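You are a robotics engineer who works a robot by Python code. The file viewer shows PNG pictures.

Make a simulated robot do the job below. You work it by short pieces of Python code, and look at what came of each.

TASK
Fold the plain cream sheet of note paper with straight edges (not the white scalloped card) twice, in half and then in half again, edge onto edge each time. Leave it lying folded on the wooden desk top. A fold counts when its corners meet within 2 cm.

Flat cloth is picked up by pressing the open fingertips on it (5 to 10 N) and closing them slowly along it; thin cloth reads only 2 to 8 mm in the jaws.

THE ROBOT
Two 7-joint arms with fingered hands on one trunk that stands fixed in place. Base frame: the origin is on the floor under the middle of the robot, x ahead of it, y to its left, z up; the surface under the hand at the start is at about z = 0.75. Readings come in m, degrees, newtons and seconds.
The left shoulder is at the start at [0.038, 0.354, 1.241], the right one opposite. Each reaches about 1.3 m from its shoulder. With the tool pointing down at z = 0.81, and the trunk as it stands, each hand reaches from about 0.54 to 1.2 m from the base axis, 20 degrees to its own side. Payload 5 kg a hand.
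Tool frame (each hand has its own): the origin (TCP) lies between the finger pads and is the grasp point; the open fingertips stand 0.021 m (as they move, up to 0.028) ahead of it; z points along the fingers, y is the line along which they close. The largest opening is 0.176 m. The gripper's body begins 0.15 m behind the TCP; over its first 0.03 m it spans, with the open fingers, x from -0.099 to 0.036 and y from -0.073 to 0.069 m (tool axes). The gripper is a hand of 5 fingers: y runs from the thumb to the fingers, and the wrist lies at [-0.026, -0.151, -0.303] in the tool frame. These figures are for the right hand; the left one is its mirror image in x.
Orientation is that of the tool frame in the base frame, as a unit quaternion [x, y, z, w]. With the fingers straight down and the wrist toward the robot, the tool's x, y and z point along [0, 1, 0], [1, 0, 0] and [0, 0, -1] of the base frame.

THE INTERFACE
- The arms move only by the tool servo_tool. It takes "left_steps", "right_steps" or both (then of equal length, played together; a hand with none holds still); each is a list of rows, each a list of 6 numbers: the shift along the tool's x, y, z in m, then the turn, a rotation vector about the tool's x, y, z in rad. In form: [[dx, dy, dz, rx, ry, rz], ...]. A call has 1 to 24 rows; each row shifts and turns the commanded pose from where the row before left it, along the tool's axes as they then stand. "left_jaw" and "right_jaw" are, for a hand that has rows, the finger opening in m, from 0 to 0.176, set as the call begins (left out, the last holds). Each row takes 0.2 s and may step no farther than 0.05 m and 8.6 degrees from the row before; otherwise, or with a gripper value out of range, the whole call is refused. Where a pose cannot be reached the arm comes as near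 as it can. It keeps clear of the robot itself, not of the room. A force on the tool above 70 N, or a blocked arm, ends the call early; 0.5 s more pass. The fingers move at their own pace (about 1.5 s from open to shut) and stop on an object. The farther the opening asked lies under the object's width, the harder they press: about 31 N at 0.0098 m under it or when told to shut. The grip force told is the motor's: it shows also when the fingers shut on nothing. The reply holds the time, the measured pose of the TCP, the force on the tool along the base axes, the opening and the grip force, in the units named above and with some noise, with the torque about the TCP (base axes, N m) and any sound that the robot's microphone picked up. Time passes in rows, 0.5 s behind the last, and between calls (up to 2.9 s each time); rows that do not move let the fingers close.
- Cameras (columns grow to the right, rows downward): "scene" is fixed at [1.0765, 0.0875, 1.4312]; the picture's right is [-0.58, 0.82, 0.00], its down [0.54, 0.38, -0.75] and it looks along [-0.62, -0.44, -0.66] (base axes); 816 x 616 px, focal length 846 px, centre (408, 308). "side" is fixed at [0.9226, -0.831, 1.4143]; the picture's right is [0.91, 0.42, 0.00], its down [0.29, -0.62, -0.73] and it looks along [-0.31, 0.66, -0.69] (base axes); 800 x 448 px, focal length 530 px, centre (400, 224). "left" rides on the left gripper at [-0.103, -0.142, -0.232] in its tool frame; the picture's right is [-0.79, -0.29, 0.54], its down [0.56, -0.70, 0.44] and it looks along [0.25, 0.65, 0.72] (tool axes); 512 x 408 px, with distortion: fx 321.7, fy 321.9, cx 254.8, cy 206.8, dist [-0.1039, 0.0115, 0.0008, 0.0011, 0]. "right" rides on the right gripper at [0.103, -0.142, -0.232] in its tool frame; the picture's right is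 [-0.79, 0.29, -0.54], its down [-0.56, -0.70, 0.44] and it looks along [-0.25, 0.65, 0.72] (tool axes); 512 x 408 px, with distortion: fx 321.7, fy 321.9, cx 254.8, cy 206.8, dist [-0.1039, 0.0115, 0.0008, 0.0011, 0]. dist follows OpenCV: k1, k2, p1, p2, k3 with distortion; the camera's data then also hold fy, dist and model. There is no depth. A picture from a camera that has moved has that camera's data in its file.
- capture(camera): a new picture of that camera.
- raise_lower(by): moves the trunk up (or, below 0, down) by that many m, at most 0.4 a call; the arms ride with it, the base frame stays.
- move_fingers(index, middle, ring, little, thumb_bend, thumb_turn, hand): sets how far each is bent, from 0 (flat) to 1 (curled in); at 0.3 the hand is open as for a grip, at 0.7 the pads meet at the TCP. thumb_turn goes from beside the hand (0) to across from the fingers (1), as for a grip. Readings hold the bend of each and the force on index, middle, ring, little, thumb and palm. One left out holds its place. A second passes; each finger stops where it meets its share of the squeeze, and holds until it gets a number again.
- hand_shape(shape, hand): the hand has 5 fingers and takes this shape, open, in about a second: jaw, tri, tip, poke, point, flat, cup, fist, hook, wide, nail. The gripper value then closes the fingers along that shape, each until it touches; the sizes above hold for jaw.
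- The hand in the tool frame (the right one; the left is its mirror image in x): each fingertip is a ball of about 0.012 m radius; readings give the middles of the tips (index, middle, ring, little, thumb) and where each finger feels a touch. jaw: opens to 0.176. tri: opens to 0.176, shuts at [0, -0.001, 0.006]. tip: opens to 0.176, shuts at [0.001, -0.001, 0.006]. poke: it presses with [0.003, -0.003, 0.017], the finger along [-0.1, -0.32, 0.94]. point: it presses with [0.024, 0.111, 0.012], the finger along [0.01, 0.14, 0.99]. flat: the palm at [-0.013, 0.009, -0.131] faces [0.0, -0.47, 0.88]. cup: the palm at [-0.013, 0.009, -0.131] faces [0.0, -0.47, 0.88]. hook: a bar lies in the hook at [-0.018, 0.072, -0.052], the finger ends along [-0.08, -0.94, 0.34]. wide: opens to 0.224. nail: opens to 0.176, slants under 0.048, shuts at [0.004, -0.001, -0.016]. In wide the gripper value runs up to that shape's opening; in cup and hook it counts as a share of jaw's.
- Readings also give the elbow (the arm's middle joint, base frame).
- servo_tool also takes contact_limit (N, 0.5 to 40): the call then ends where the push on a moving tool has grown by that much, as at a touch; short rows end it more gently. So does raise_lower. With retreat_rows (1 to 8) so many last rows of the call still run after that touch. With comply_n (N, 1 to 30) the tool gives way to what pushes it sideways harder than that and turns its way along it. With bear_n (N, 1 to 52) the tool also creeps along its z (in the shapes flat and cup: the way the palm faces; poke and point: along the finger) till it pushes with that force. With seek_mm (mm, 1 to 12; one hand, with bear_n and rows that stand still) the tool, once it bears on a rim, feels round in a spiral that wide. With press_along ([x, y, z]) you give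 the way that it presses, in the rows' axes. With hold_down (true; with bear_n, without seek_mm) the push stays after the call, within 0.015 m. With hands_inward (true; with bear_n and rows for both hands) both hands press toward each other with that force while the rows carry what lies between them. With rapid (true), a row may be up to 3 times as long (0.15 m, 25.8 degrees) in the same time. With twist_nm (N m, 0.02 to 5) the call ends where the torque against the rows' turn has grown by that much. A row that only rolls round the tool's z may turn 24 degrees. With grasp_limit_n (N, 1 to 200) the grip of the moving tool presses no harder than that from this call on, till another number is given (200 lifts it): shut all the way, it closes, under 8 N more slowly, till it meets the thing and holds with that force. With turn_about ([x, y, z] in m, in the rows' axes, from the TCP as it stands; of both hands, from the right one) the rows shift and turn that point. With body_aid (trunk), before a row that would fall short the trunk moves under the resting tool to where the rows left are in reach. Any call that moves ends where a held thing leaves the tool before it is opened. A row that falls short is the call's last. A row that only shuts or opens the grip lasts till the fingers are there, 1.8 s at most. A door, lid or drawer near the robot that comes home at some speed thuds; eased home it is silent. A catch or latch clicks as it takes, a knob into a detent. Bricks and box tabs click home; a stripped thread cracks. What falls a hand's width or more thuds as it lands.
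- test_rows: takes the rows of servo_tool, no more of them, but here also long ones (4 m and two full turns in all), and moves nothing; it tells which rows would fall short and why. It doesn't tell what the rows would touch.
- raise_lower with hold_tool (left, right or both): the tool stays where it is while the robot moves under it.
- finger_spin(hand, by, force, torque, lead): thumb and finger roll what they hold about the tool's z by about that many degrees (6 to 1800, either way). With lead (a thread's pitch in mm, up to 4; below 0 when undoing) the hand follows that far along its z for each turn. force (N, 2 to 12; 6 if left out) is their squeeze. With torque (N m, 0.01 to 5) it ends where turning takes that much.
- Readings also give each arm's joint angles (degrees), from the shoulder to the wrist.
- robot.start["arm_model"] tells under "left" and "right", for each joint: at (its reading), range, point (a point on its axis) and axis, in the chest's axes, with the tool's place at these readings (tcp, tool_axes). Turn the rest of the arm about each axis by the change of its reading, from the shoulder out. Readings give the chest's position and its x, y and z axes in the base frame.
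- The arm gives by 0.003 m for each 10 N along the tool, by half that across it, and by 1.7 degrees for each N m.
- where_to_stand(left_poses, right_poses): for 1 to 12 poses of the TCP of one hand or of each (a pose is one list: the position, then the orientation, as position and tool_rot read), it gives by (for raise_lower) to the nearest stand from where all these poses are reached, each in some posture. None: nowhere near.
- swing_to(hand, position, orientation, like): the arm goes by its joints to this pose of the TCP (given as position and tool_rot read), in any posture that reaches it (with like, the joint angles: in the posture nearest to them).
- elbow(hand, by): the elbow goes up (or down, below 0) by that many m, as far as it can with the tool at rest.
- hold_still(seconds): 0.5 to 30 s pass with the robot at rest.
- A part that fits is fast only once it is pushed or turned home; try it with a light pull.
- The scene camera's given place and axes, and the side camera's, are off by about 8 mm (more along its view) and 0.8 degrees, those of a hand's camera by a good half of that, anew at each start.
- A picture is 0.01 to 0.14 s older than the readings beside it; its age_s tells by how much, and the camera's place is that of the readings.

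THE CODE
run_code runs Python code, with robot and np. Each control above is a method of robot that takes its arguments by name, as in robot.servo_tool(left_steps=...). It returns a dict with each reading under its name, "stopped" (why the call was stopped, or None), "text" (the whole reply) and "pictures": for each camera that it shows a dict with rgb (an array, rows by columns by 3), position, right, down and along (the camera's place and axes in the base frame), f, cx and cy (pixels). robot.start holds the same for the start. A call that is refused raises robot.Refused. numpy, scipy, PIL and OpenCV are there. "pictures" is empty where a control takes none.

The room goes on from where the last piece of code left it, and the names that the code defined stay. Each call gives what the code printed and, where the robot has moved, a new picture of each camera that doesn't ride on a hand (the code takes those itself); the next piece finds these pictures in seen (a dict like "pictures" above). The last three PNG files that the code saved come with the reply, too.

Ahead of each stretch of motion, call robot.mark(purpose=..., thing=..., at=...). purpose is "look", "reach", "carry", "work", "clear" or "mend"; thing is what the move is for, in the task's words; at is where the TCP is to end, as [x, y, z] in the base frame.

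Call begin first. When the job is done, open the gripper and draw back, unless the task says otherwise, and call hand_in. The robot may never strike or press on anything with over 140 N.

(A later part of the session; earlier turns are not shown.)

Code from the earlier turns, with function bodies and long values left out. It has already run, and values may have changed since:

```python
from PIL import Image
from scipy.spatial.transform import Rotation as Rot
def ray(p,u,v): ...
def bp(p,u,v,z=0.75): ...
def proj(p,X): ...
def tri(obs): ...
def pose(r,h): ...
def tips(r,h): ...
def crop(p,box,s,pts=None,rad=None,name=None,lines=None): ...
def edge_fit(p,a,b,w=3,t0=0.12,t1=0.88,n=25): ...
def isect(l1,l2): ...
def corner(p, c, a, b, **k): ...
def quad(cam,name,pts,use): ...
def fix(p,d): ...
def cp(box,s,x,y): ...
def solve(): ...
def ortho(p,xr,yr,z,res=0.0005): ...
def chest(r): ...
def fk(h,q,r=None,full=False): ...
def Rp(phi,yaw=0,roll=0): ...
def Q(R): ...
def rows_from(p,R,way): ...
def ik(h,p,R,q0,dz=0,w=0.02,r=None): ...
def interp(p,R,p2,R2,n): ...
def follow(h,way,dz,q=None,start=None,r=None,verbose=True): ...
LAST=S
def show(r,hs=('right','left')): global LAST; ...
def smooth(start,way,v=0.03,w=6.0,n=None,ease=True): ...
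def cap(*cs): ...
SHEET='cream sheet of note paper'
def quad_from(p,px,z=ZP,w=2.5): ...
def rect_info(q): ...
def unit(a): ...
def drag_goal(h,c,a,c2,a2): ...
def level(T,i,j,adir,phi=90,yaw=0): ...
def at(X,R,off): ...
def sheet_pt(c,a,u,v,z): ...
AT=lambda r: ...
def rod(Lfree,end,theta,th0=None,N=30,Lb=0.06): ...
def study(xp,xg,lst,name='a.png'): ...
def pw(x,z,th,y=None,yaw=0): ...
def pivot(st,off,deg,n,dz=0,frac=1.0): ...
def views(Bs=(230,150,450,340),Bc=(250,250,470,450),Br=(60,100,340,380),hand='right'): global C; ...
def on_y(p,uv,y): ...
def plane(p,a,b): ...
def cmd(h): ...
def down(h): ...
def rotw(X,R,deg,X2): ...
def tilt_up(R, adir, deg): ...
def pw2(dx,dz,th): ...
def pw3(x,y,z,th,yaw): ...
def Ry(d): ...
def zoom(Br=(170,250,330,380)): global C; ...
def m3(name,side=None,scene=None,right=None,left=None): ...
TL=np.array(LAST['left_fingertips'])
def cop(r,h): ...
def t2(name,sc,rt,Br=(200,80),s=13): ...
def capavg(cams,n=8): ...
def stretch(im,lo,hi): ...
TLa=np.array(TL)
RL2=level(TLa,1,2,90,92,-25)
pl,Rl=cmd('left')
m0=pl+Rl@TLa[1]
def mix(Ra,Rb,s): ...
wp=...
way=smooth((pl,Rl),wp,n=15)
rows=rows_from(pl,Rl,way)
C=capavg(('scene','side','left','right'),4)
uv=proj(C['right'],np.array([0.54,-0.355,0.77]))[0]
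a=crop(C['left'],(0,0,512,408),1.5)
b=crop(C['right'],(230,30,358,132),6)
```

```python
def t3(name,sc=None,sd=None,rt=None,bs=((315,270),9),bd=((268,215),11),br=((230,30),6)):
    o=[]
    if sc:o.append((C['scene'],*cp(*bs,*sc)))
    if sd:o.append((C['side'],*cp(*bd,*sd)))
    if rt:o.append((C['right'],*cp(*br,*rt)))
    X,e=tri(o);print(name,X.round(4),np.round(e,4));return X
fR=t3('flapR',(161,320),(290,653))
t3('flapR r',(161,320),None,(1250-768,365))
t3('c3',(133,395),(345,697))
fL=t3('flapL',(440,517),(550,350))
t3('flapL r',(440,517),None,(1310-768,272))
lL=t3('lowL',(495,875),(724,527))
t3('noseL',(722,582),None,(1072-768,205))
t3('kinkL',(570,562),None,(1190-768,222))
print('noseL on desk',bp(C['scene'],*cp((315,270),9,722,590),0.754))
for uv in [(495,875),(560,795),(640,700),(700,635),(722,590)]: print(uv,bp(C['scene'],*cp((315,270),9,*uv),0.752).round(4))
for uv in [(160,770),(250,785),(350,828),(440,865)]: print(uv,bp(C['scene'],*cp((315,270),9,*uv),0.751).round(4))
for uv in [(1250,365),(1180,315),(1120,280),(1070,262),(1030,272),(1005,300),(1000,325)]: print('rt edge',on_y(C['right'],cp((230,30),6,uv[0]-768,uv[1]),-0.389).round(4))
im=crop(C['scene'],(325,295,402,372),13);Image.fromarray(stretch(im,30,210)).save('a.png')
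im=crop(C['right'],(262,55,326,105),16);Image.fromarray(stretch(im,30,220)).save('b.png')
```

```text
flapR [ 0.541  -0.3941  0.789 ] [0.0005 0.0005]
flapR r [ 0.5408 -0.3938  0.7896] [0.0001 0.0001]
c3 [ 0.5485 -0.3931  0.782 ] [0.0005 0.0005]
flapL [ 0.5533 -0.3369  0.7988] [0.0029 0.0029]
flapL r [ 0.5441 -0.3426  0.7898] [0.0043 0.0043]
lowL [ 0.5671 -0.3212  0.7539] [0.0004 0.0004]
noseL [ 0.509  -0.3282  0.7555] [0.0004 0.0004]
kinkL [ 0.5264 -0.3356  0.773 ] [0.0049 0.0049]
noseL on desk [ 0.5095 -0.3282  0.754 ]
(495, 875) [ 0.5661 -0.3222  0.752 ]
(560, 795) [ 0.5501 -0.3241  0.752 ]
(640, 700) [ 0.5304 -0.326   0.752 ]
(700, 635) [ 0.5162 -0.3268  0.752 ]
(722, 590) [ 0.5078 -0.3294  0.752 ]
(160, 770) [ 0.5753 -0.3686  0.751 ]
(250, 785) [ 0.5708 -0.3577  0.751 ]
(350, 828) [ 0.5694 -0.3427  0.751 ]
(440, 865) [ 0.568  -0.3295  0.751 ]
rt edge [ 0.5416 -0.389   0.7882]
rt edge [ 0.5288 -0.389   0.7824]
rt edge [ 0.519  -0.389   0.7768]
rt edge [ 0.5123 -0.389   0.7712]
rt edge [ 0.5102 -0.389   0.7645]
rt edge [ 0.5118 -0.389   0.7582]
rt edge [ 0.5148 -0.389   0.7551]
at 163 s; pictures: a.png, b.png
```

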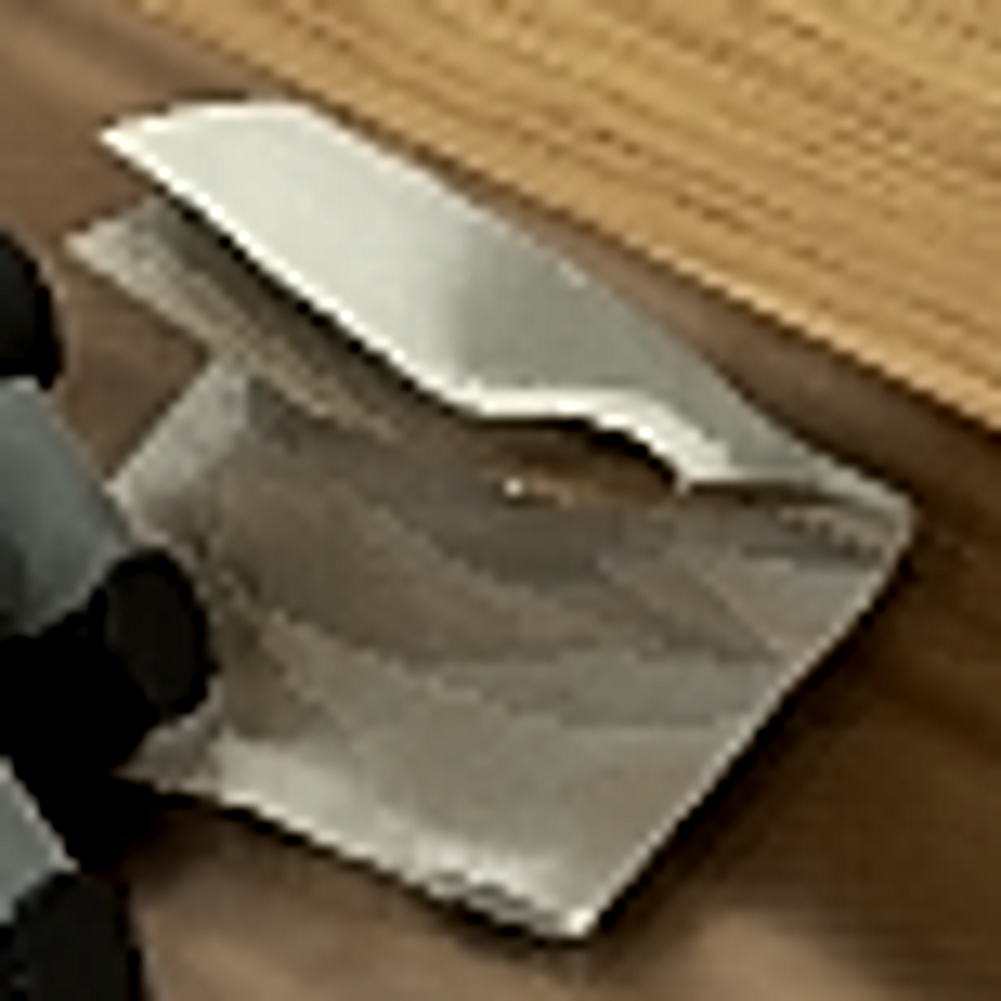

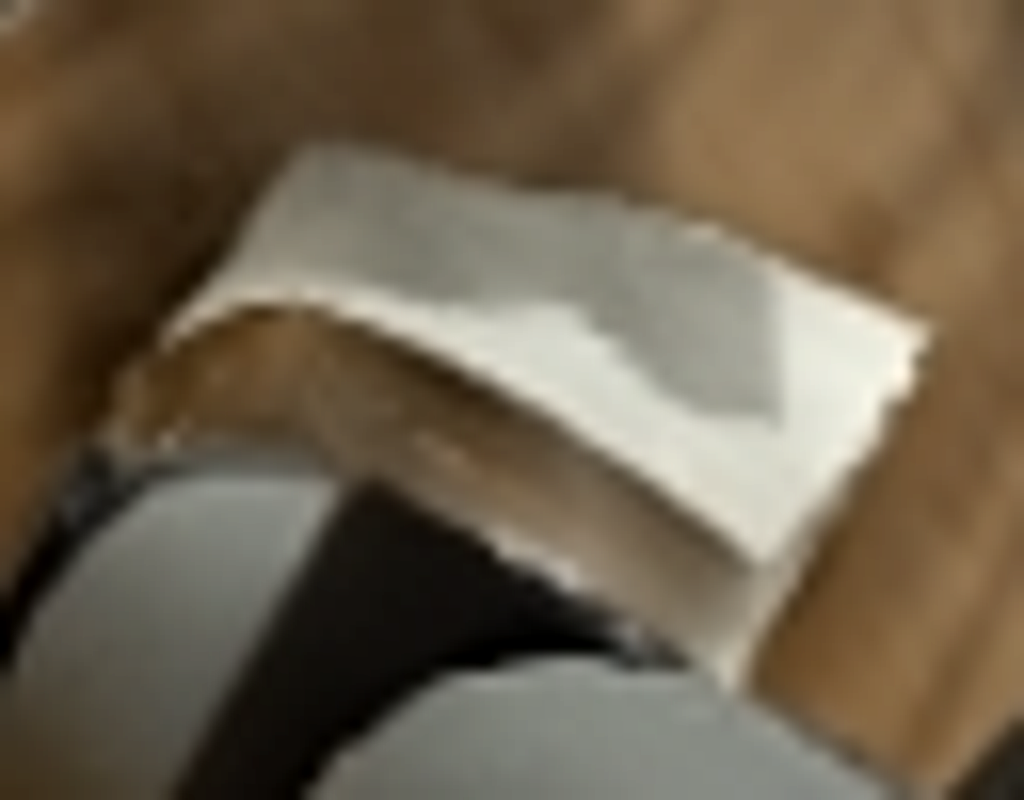

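```python
fL=t3('flapL',(570,562),(550,350))
t3('flapL r',(570,562),None,(1310-768,272))
t3('flapL s r',None,(550,350),(1310-768,272))
nL=np.array([0.509,-0.3282,0.7555])
print(np.linalg.norm(fL-nL),np.linalg.norm(lL-nL),np.linalg.norm(fL-fR))
# right edge outline: project guesses
for y in (-0.389,-0.394,-0.398):
    P=np.array([on_y(C['right'],cp((262,55),16,*uv),y) for uv in [(765,565),(620,465),(470,375),(340,312),(270,300),(200,322),(140,360),(110,410),(108,450)]])
    print(y,P[:,[0,2]].round(4).tolist(),np.linalg.norm(np.diff(P,axis=0),axis=1).cumsum().round(4))
    crop(C['scene'],(325,295,402,372),13,pts=P,name={-0.389:'a.png',-0.394:'b.png',-0.398:'c.png'}[y])
```

```text
flapL [ 0.5435 -0.3262  0.787 ] [0.0006 0.0006]
flapL r [ 0.5437 -0.3258  0.7875] [0.0008 0.0008]
flapL s r [ 0.5431 -0.3264  0.788 ] [0.0003 0.0003]
0.04681295347149277 0.05850005991006389 0.06800100410015629
-0.389 [[0.5409, 0.788], [0.5311, 0.7834], [0.5218, 0.7782], [0.5145, 0.7733], [0.5116, 0.7699], [0.5104, 0.7653], [0.5104, 0.7607], [0.512, 0.7573], [0.514, 0.7557]] [0.0108 0.0214 0.0303 0.0347 0.0394 0.044  0.0478 0.0503]
-0.394 [[0.54, 0.7895], [0.5304, 0.785], [0.5212, 0.7799], [0.514, 0.775], [0.5112, 0.7717], [0.51, 0.7672], [0.51, 0.7626], [0.5116, 0.7593], [0.5135, 0.7578]] [0.0106 0.0211 0.0298 0.0342 0.0388 0.0434 0.0471 0.0495]
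-0.398 [[0.5393, 0.7907], [0.5298, 0.7862], [0.5208, 0.7812], [0.5136, 0.7764], [0.5109, 0.7731], [0.5097, 0.7687], [0.5097, 0.7642], [0.5112, 0.7609], [0.5132, 0.7594]] [0.0105 0.0208 0.0294 0.0337 0.0383 0.0428 0.0465 0.0489]
at 163 s; pictures: a.png, b.png, c.png
```

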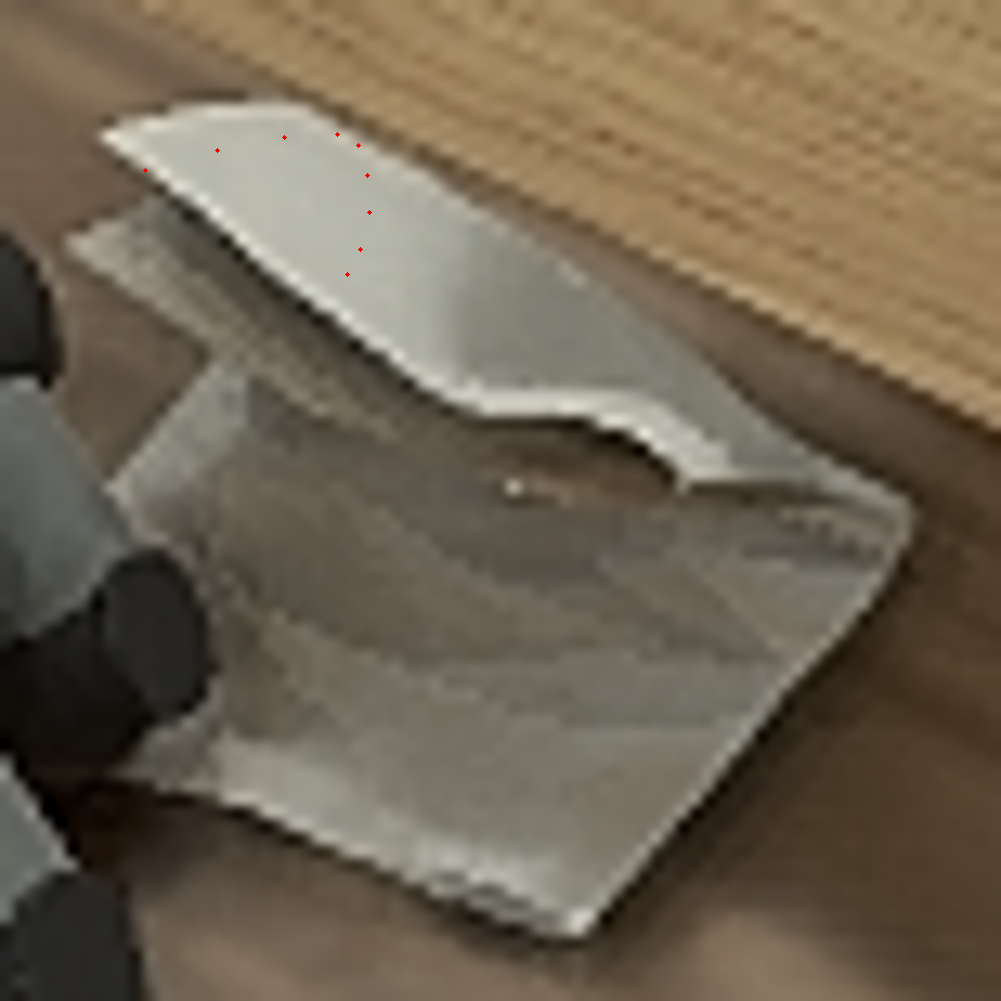

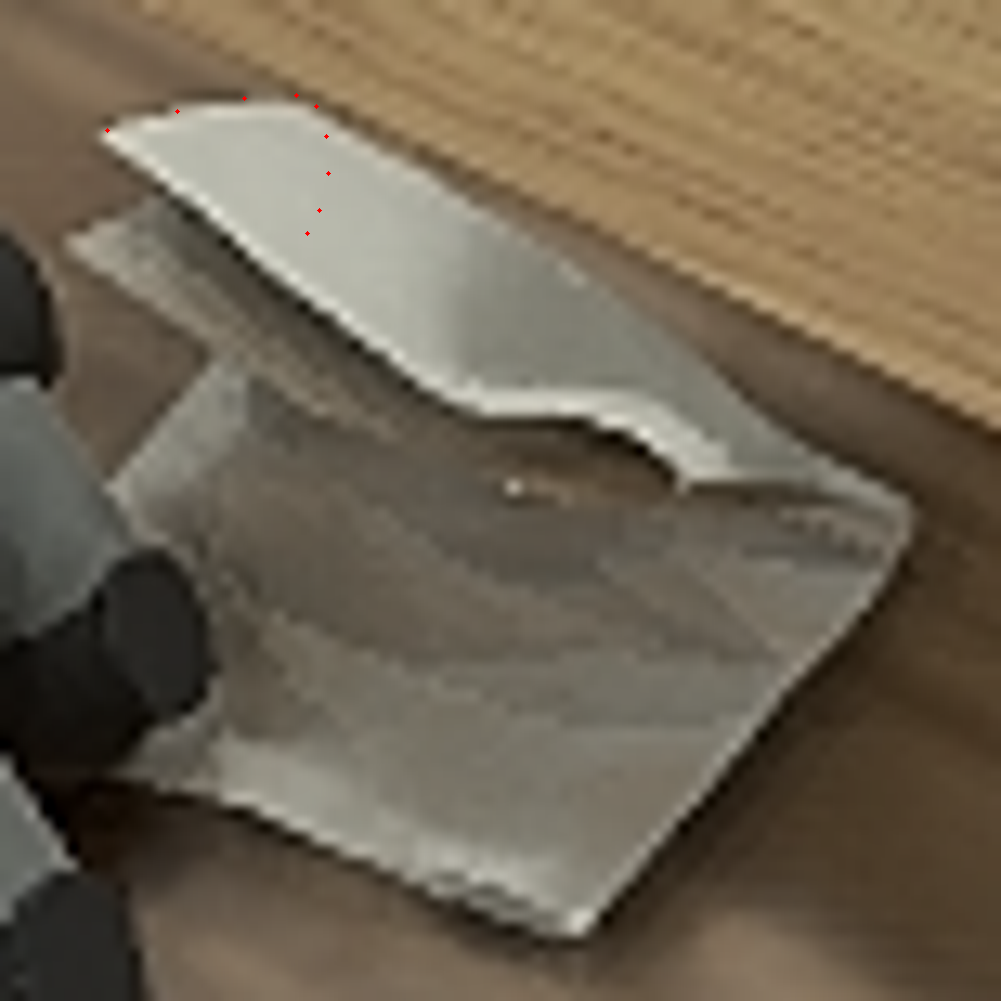

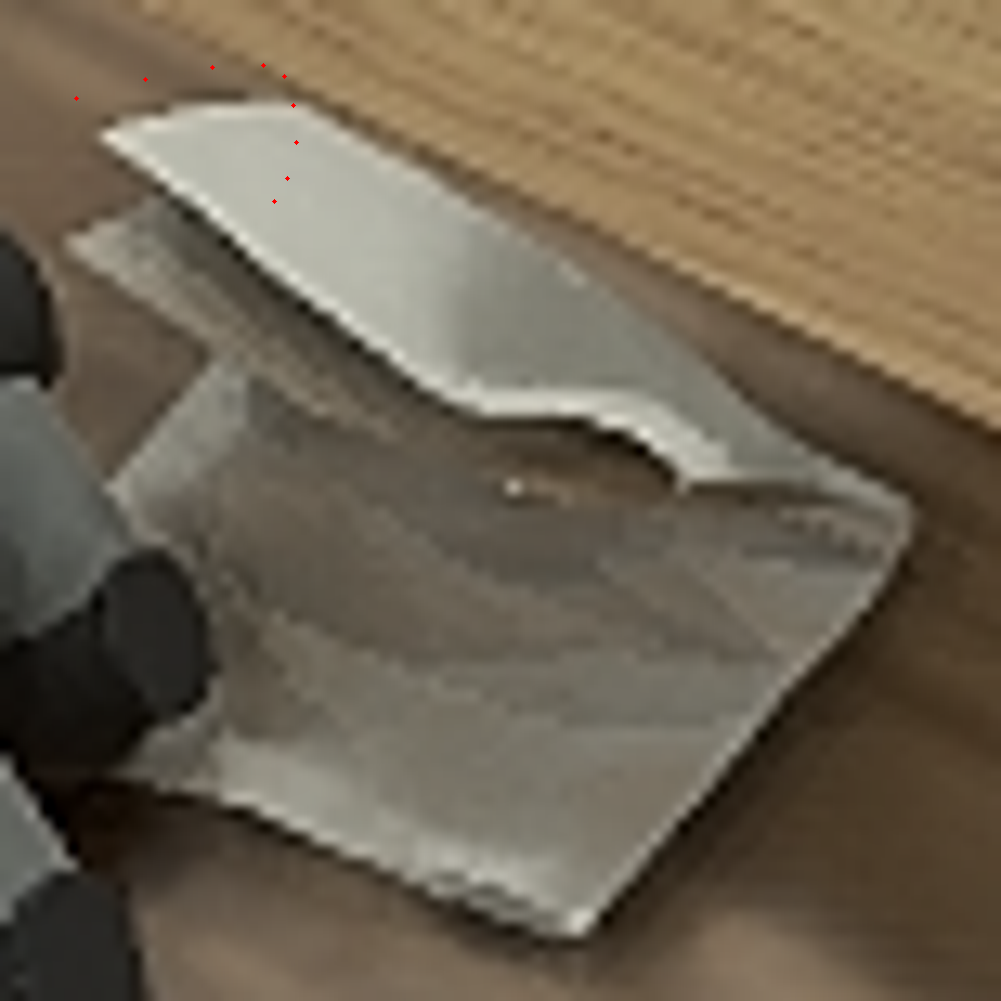

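```python
RL3=level(TLa,1,2,95.5,92,-20)
pl,Rl=cmd('left')
off=(pl+Rl@TLa[1])-tips(LAST,'left')[1];print('cmd-meas at tip',off)
corr=np.array([0.0012,0,0.0015])
wp=[at(np.array([0.495,-0.381,0.795])+corr,RL3,TLa[1]),
    at(np.array([0.501,-0.381,0.7775])+corr,RL3,TLa[1]),
    at(np.array([0.513,-0.380,0.7715])+corr,RL3,TLa[1])]
way=smooth((pl,Rl),wp[:2],n=6)+smooth(wp[1],wp[2:],n=4,ease=False)
rows=rows_from(pl,Rl,way)
t=robot.test_rows(left_steps=rows)['text'];print(t[:400])
t2_=robot.test_rows(left_steps=rows+rows_from(*way[-1],[at([0.526,-0.379,0.755],RL3,TLa[1])]))['text'];print(t2_[:400])
if t.startswith('every') and t2_.startswith('every'):
    robot.mark(purpose='mend',thing=SHEET,at=[float(v) for v in way[-1][0]])
    r=show(robot.servo_tool(left_steps=rows))
    C=capavg(('scene','side','right'),3)
    crop(C['scene'],(315,270,425,385),9,name='a.png')
    crop(C['side'],(268,215,358,298),11,name='b.png')
    crop(C['right'],(262,45,332,110),14,name='c.png')
```

```text
left cmd-meas [ 0.0011 -0.0015  0.0015] [-0.44 -0.23  0.23] fit 0.0005
cmd-meas at tip [ 0.0016 -0.0002  0.0025]
every row is in reach
left fingertips at the last pose, as now bent (base frame): [[0.488, -0.411, 0.789], [0.514, -0.38, 0.773], [0.51, -0.338, 0.773], [0.48, -0.288, 0.78], [0.409, -0.434, 0.835]]
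every row is in reach
left fingertips at the last pose, as now bent (base frame): [[0.499, -0.41, 0.771], [0.525, -0.379, 0.755], [0.522, -0.337, 0.755], [0.492, -0.286, 0.762], [0.421, -0.432, 0.817]]
t 165.1 stopped None
right [ 0.6269 -0.5352  0.714 ] z [ 0.286  0.119 -0.951] y [-0.135  0.987  0.082] F [0.6, 0.3, 8.6] w 0.168 g 0.2 ff [0.4, 0.0, 0.0, 0.0, 0.0, 0.1]
   tips [[0.5724, -0.3763, 0.7633], [0.61, -0.3542, 0.7678], [0.6452, -0.3658, 0.785], [0.6826, -0.4022, 0.8133], [0.5227, -0.4543, 0.7797]] bend [0.0, 0.0, 0.0, 0.0, 0.7, 0.0] q [17.2, 55.1, -33.7, 78.3, 106.4, -62.5, -114.0]
left [ 0.3294 -0.3591  0.7375] z [-0.019 -0.203 -0.979] y [ 0.967 -0.252  0.033] F [0.3, 0.2, 0.4] w 0.168 g 0.1 ff [0.0, 0.0, 0.0, 0.0, 0.0, 0.1]
   tips [[0.4877, -0.4121, 0.7893], [0.5131, -0.3812, 0.773], [0.5098, -0.34, 0.7732], [0.4802, -0.2891, 0.7804], [0.4089, -0.4346, 0.8354]] bend [0.0, 0.0, 0.0, 0.01, 0.7, 0.0] q [20.1, -10.6, -88.7, 88.7, -17.0, -80.2, 81.2]
["left joints allow a turn about the tool's z of: [100.0, -10.0]"]
at 165 s; pictures: scene, side, a.png, b.png, c.png
```

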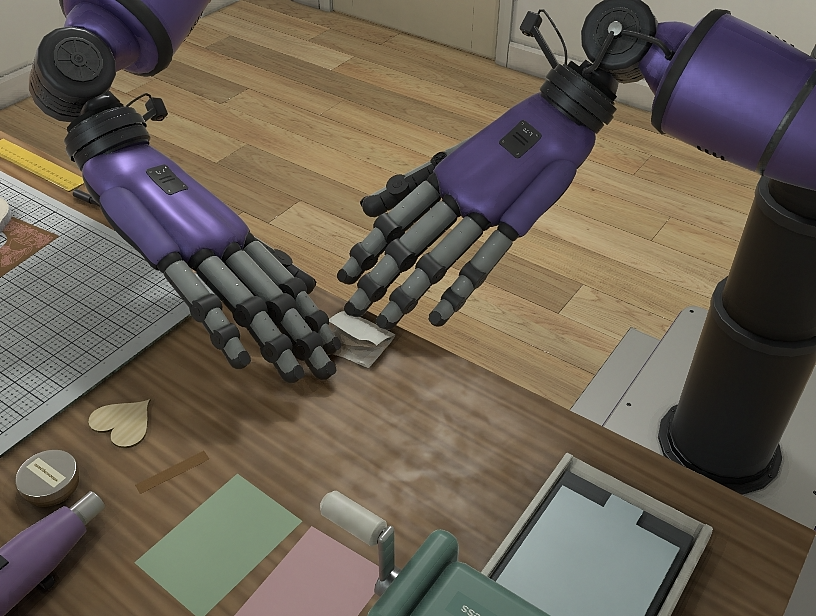

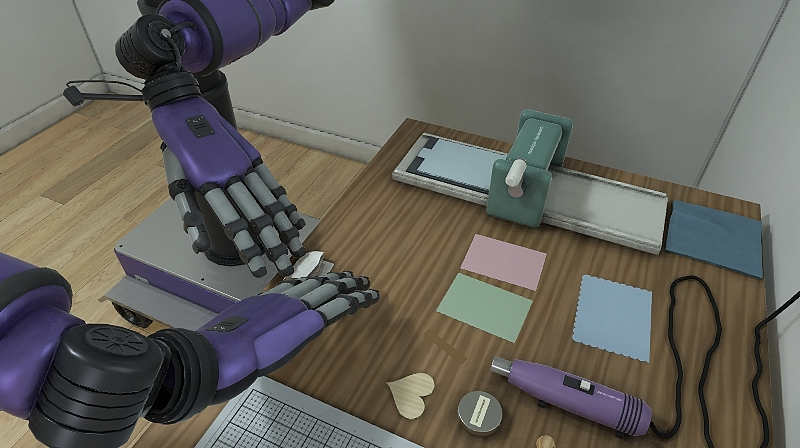

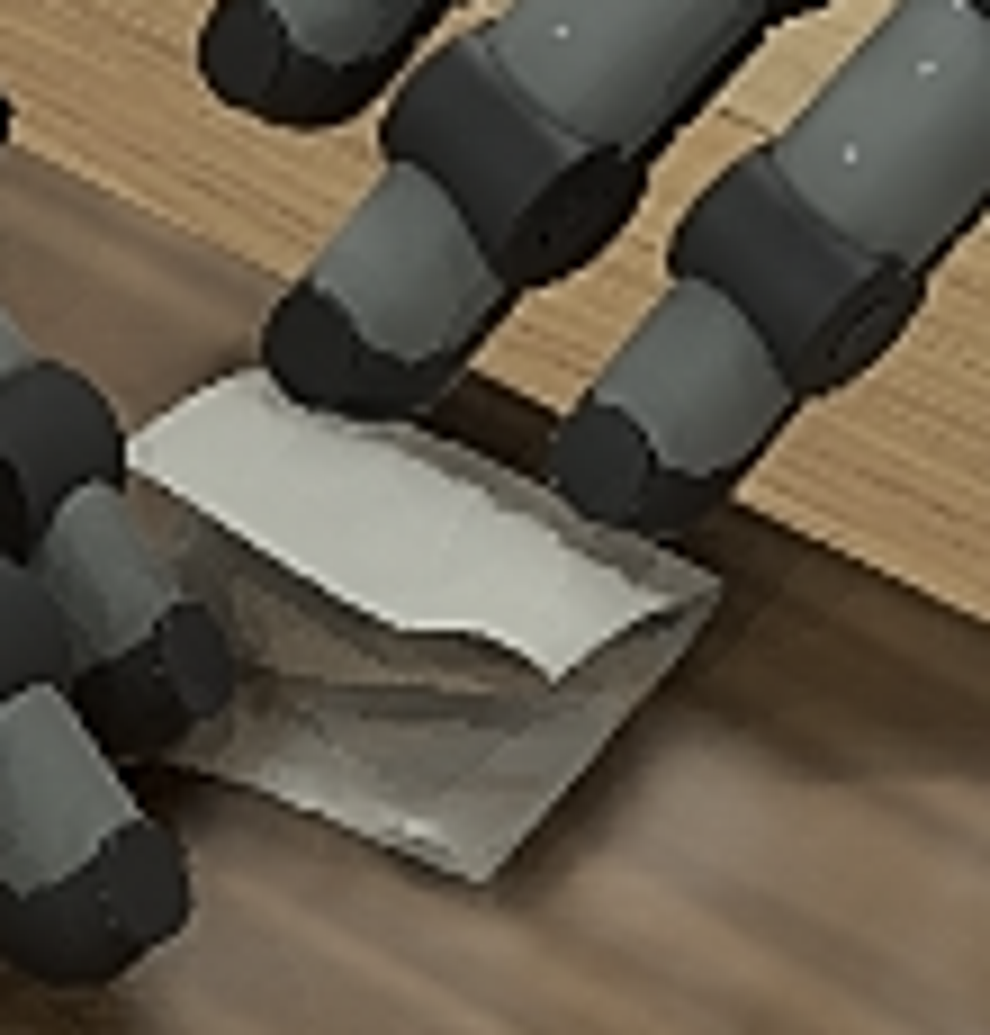

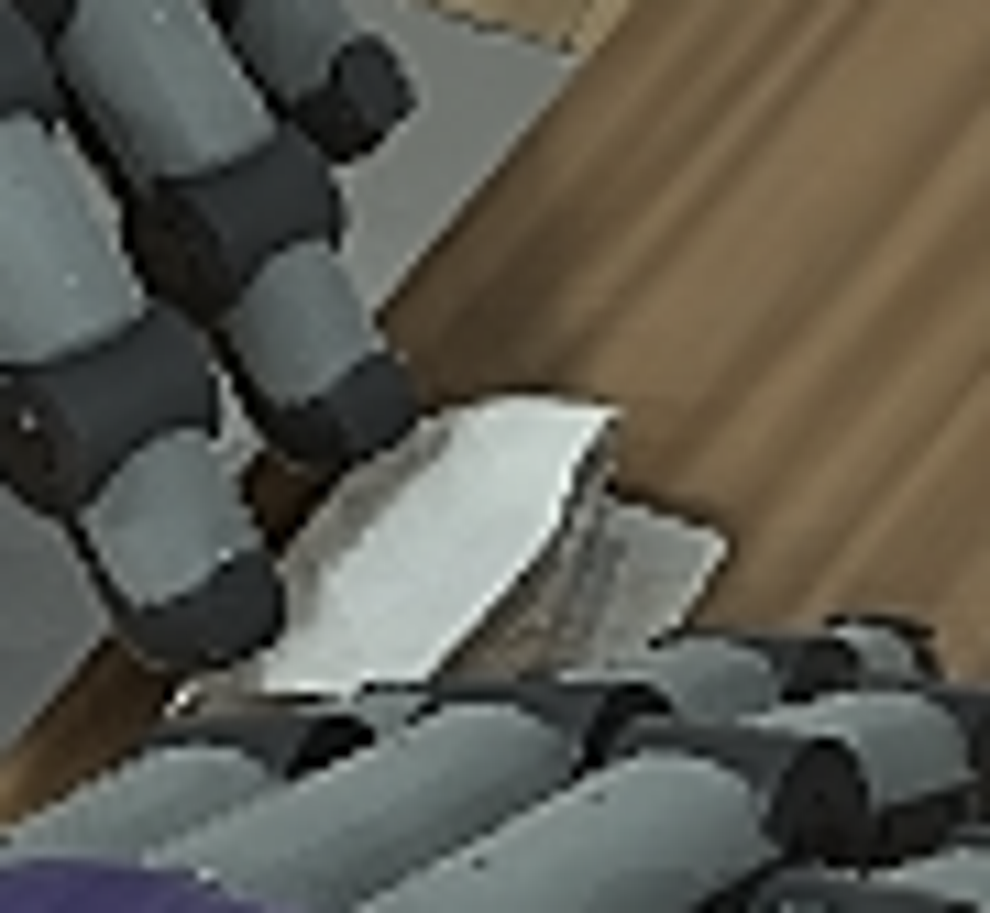

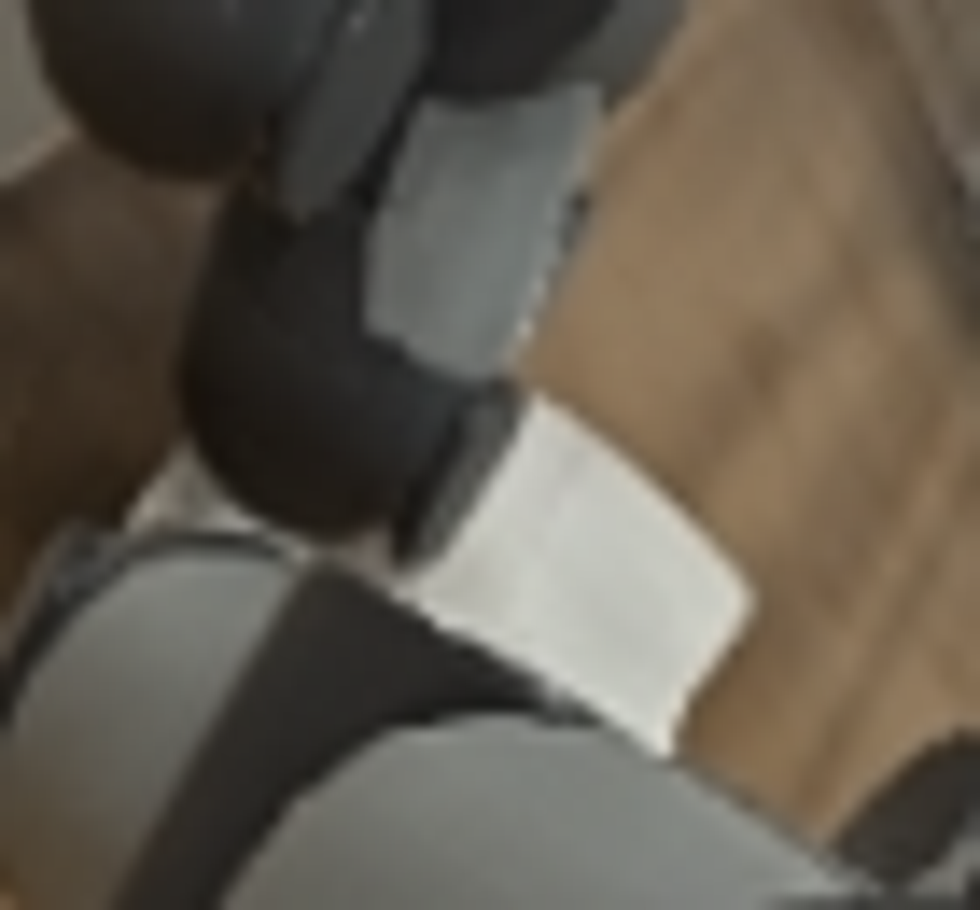

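```python
fL=t3('flapL',(557,681),(622,410))
t3('flapL r',(557,681),None,(755,600),br=((262,45),14))
lL=t3('lowL',(487,883),(728,542))
print('noseL',bp(C['scene'],*cp((315,270),9,722,582),0.7555))
P=np.array([bp(C['scene'],*cp((315,270),9,122,460),z) for z in np.arange(0.766,0.7901,0.003)]);print(P.round(4),np.linalg.norm(P-fL,axis=1).round(4))
T=tips(LAST,'left')
crop(C['side'],(268,215,358,298),11,pts=P,name='a.png')
crop(C['scene'],(315,270,425,385),9,pts=T[1:3],rad=0.012,name='b.png')
crop(C['side'],(268,215,358,298),11,pts=T[1:3],rad=0.012,name='c.png')
```

```text
flapL [ 0.552  -0.3225  0.7747] [0.0001 0.0001]
flapL r [ 0.5519 -0.3219  0.7756] [0.0008 0.0008]
lowL [ 0.5679 -0.3221  0.7521] [0. 0.]
noseL [ 0.5095 -0.3282  0.7555]
[[ 0.5452 -0.3984  0.766 ]
 [ 0.5477 -0.3962  0.769 ]
 [ 0.5501 -0.394   0.772 ]
 [ 0.5525 -0.3918  0.775 ]
 [ 0.5549 -0.3896  0.778 ]
 [ 0.5573 -0.3874  0.781 ]
 [ 0.5598 -0.3852  0.784 ]
 [ 0.5622 -0.383   0.787 ]
 [ 0.5646 -0.3808  0.79  ]] [0.0767 0.0741 0.0716 0.0693 0.0673 0.0654 0.0639 0.0626 0.0616]
at 165 s; pictures: a.png, b.png, c.png
```

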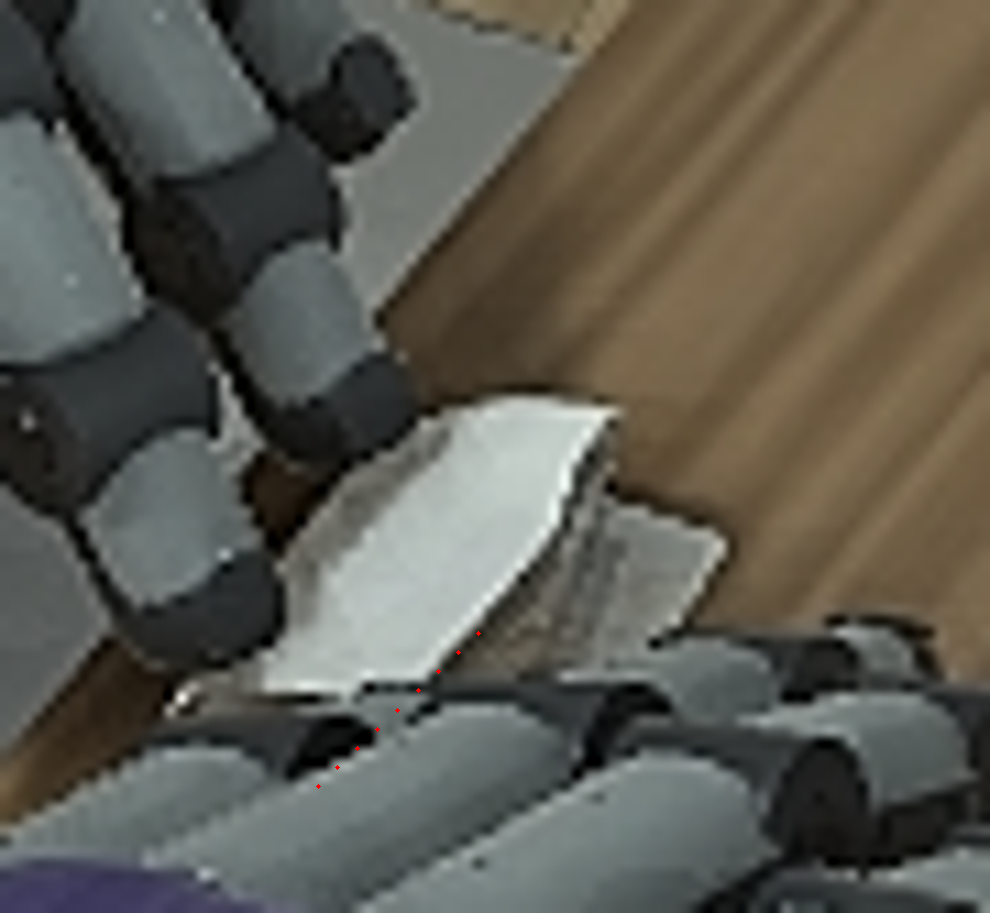

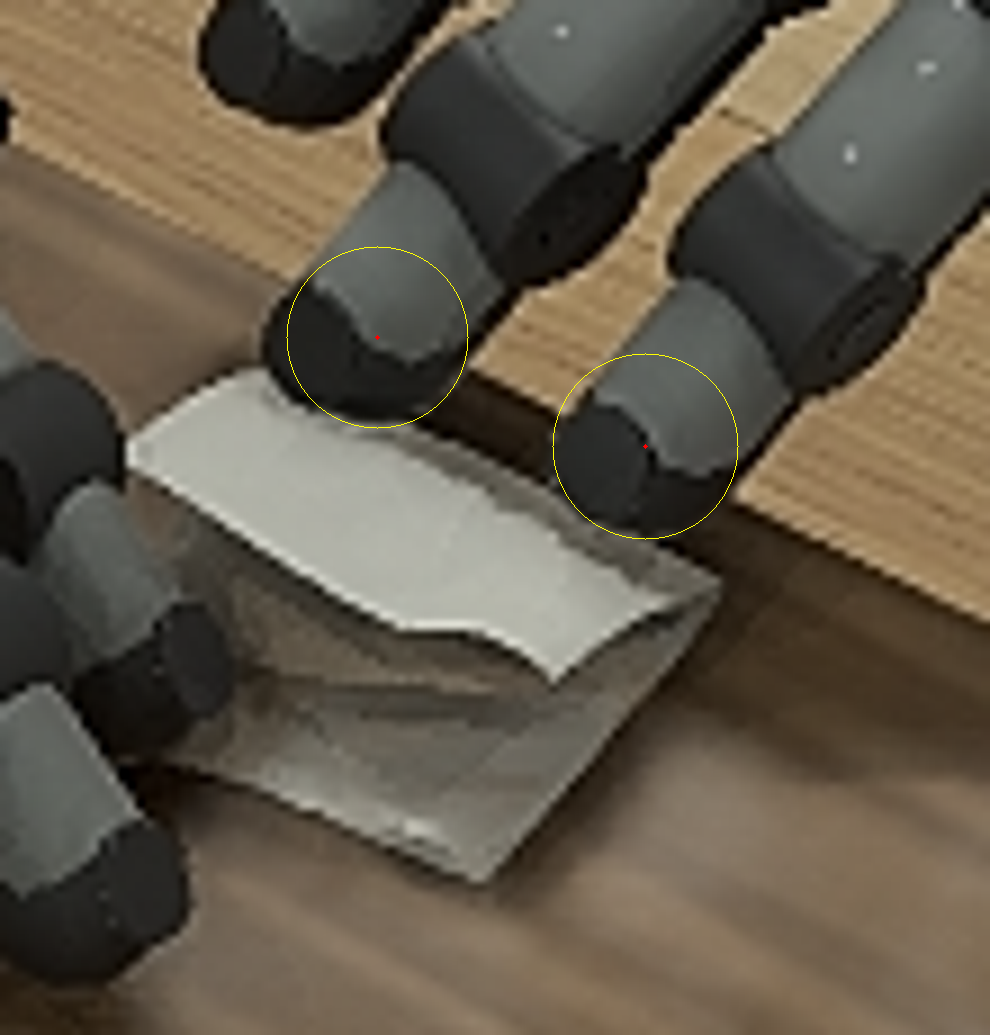

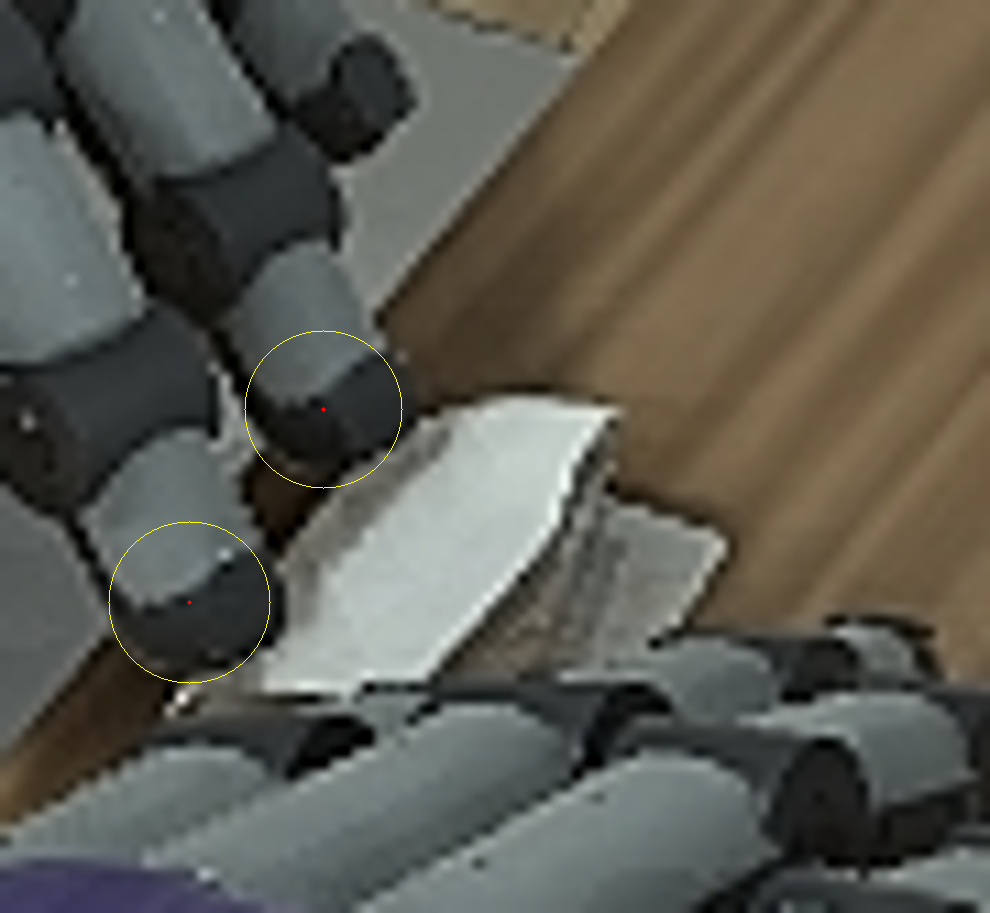

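```python
pl,Rl=cmd('left')
m0=pl+Rl@TLa[1];print(m0)
d=[np.array([0.007,0.0008,-0.0025]),np.array([0.0125,0.0014,-0.0062])]
way=smooth((pl,Rl),[(pl+x,Rl) for x in d],n=6,ease=False)
robot.mark(purpose='work',thing=SHEET,at=[float(v) for v in way[-1][0]])
r=show(robot.servo_tool(left_steps=rows_from(pl,Rl,way)))
C=capavg(('scene','side','right'),3)
crop(C['scene'],(315,270,425,385),9,name='a.png')
crop(C['side'],(268,215,358,298),11,name='b.png')
crop(C['right'],(262,45,332,110),14,name='c.png')
```

```text
left cmd-meas [ 0.0005  0.0001 -0.0012] [-0.07 -0.35  0.39] fit 0.0006
[ 0.514  -0.3795  0.773 ]
t 166.8 stopped None
right [ 0.6271 -0.5352  0.7142] z [ 0.286  0.119 -0.951] y [-0.135  0.987  0.082] F [0.6, -0.3, 7.5] w 0.168 g 0.2 ff [0.5, 0.0, 0.0, 0.0, 0.0, 0.0]
   tips [[0.5717, -0.3758, 0.763], [0.6102, -0.3542, 0.768], [0.6454, -0.3658, 0.7852], [0.6828, -0.4022, 0.8135], [0.5229, -0.4543, 0.7799]] bend [0.0, 0.0, 0.0, 0.0, 0.7, 0.0] q [17.3, 55.1, -33.7, 78.4, 106.4, -62.5, -113.9]
left [ 0.3414 -0.3571  0.732 ] z [-0.01  -0.203 -0.979] y [ 0.966 -0.254  0.043] F [-0.8, 0.3, 1.4] w 0.168 g 0.0 ff [0.1, 0.0, 0.1, 0.0, 0.1, 0.0]
   tips [[0.4991, -0.4104, 0.7854], [0.5268, -0.3803, 0.7693], [0.5215, -0.3383, 0.7695], [0.4919, -0.2874, 0.7764], [0.4197, -0.4327, 0.8307]] bend [0.0, 0.0, 0.0, 0.01, 0.7, 0.0] q [21.0, -10.4, -88.8, 87.8, -16.7, -79.1, 81.6]
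["left joints allow a turn about the tool's z of: [90.0, -20.0]"]
at 167 s; pictures: scene, side, a.png, b.png, c.png
```

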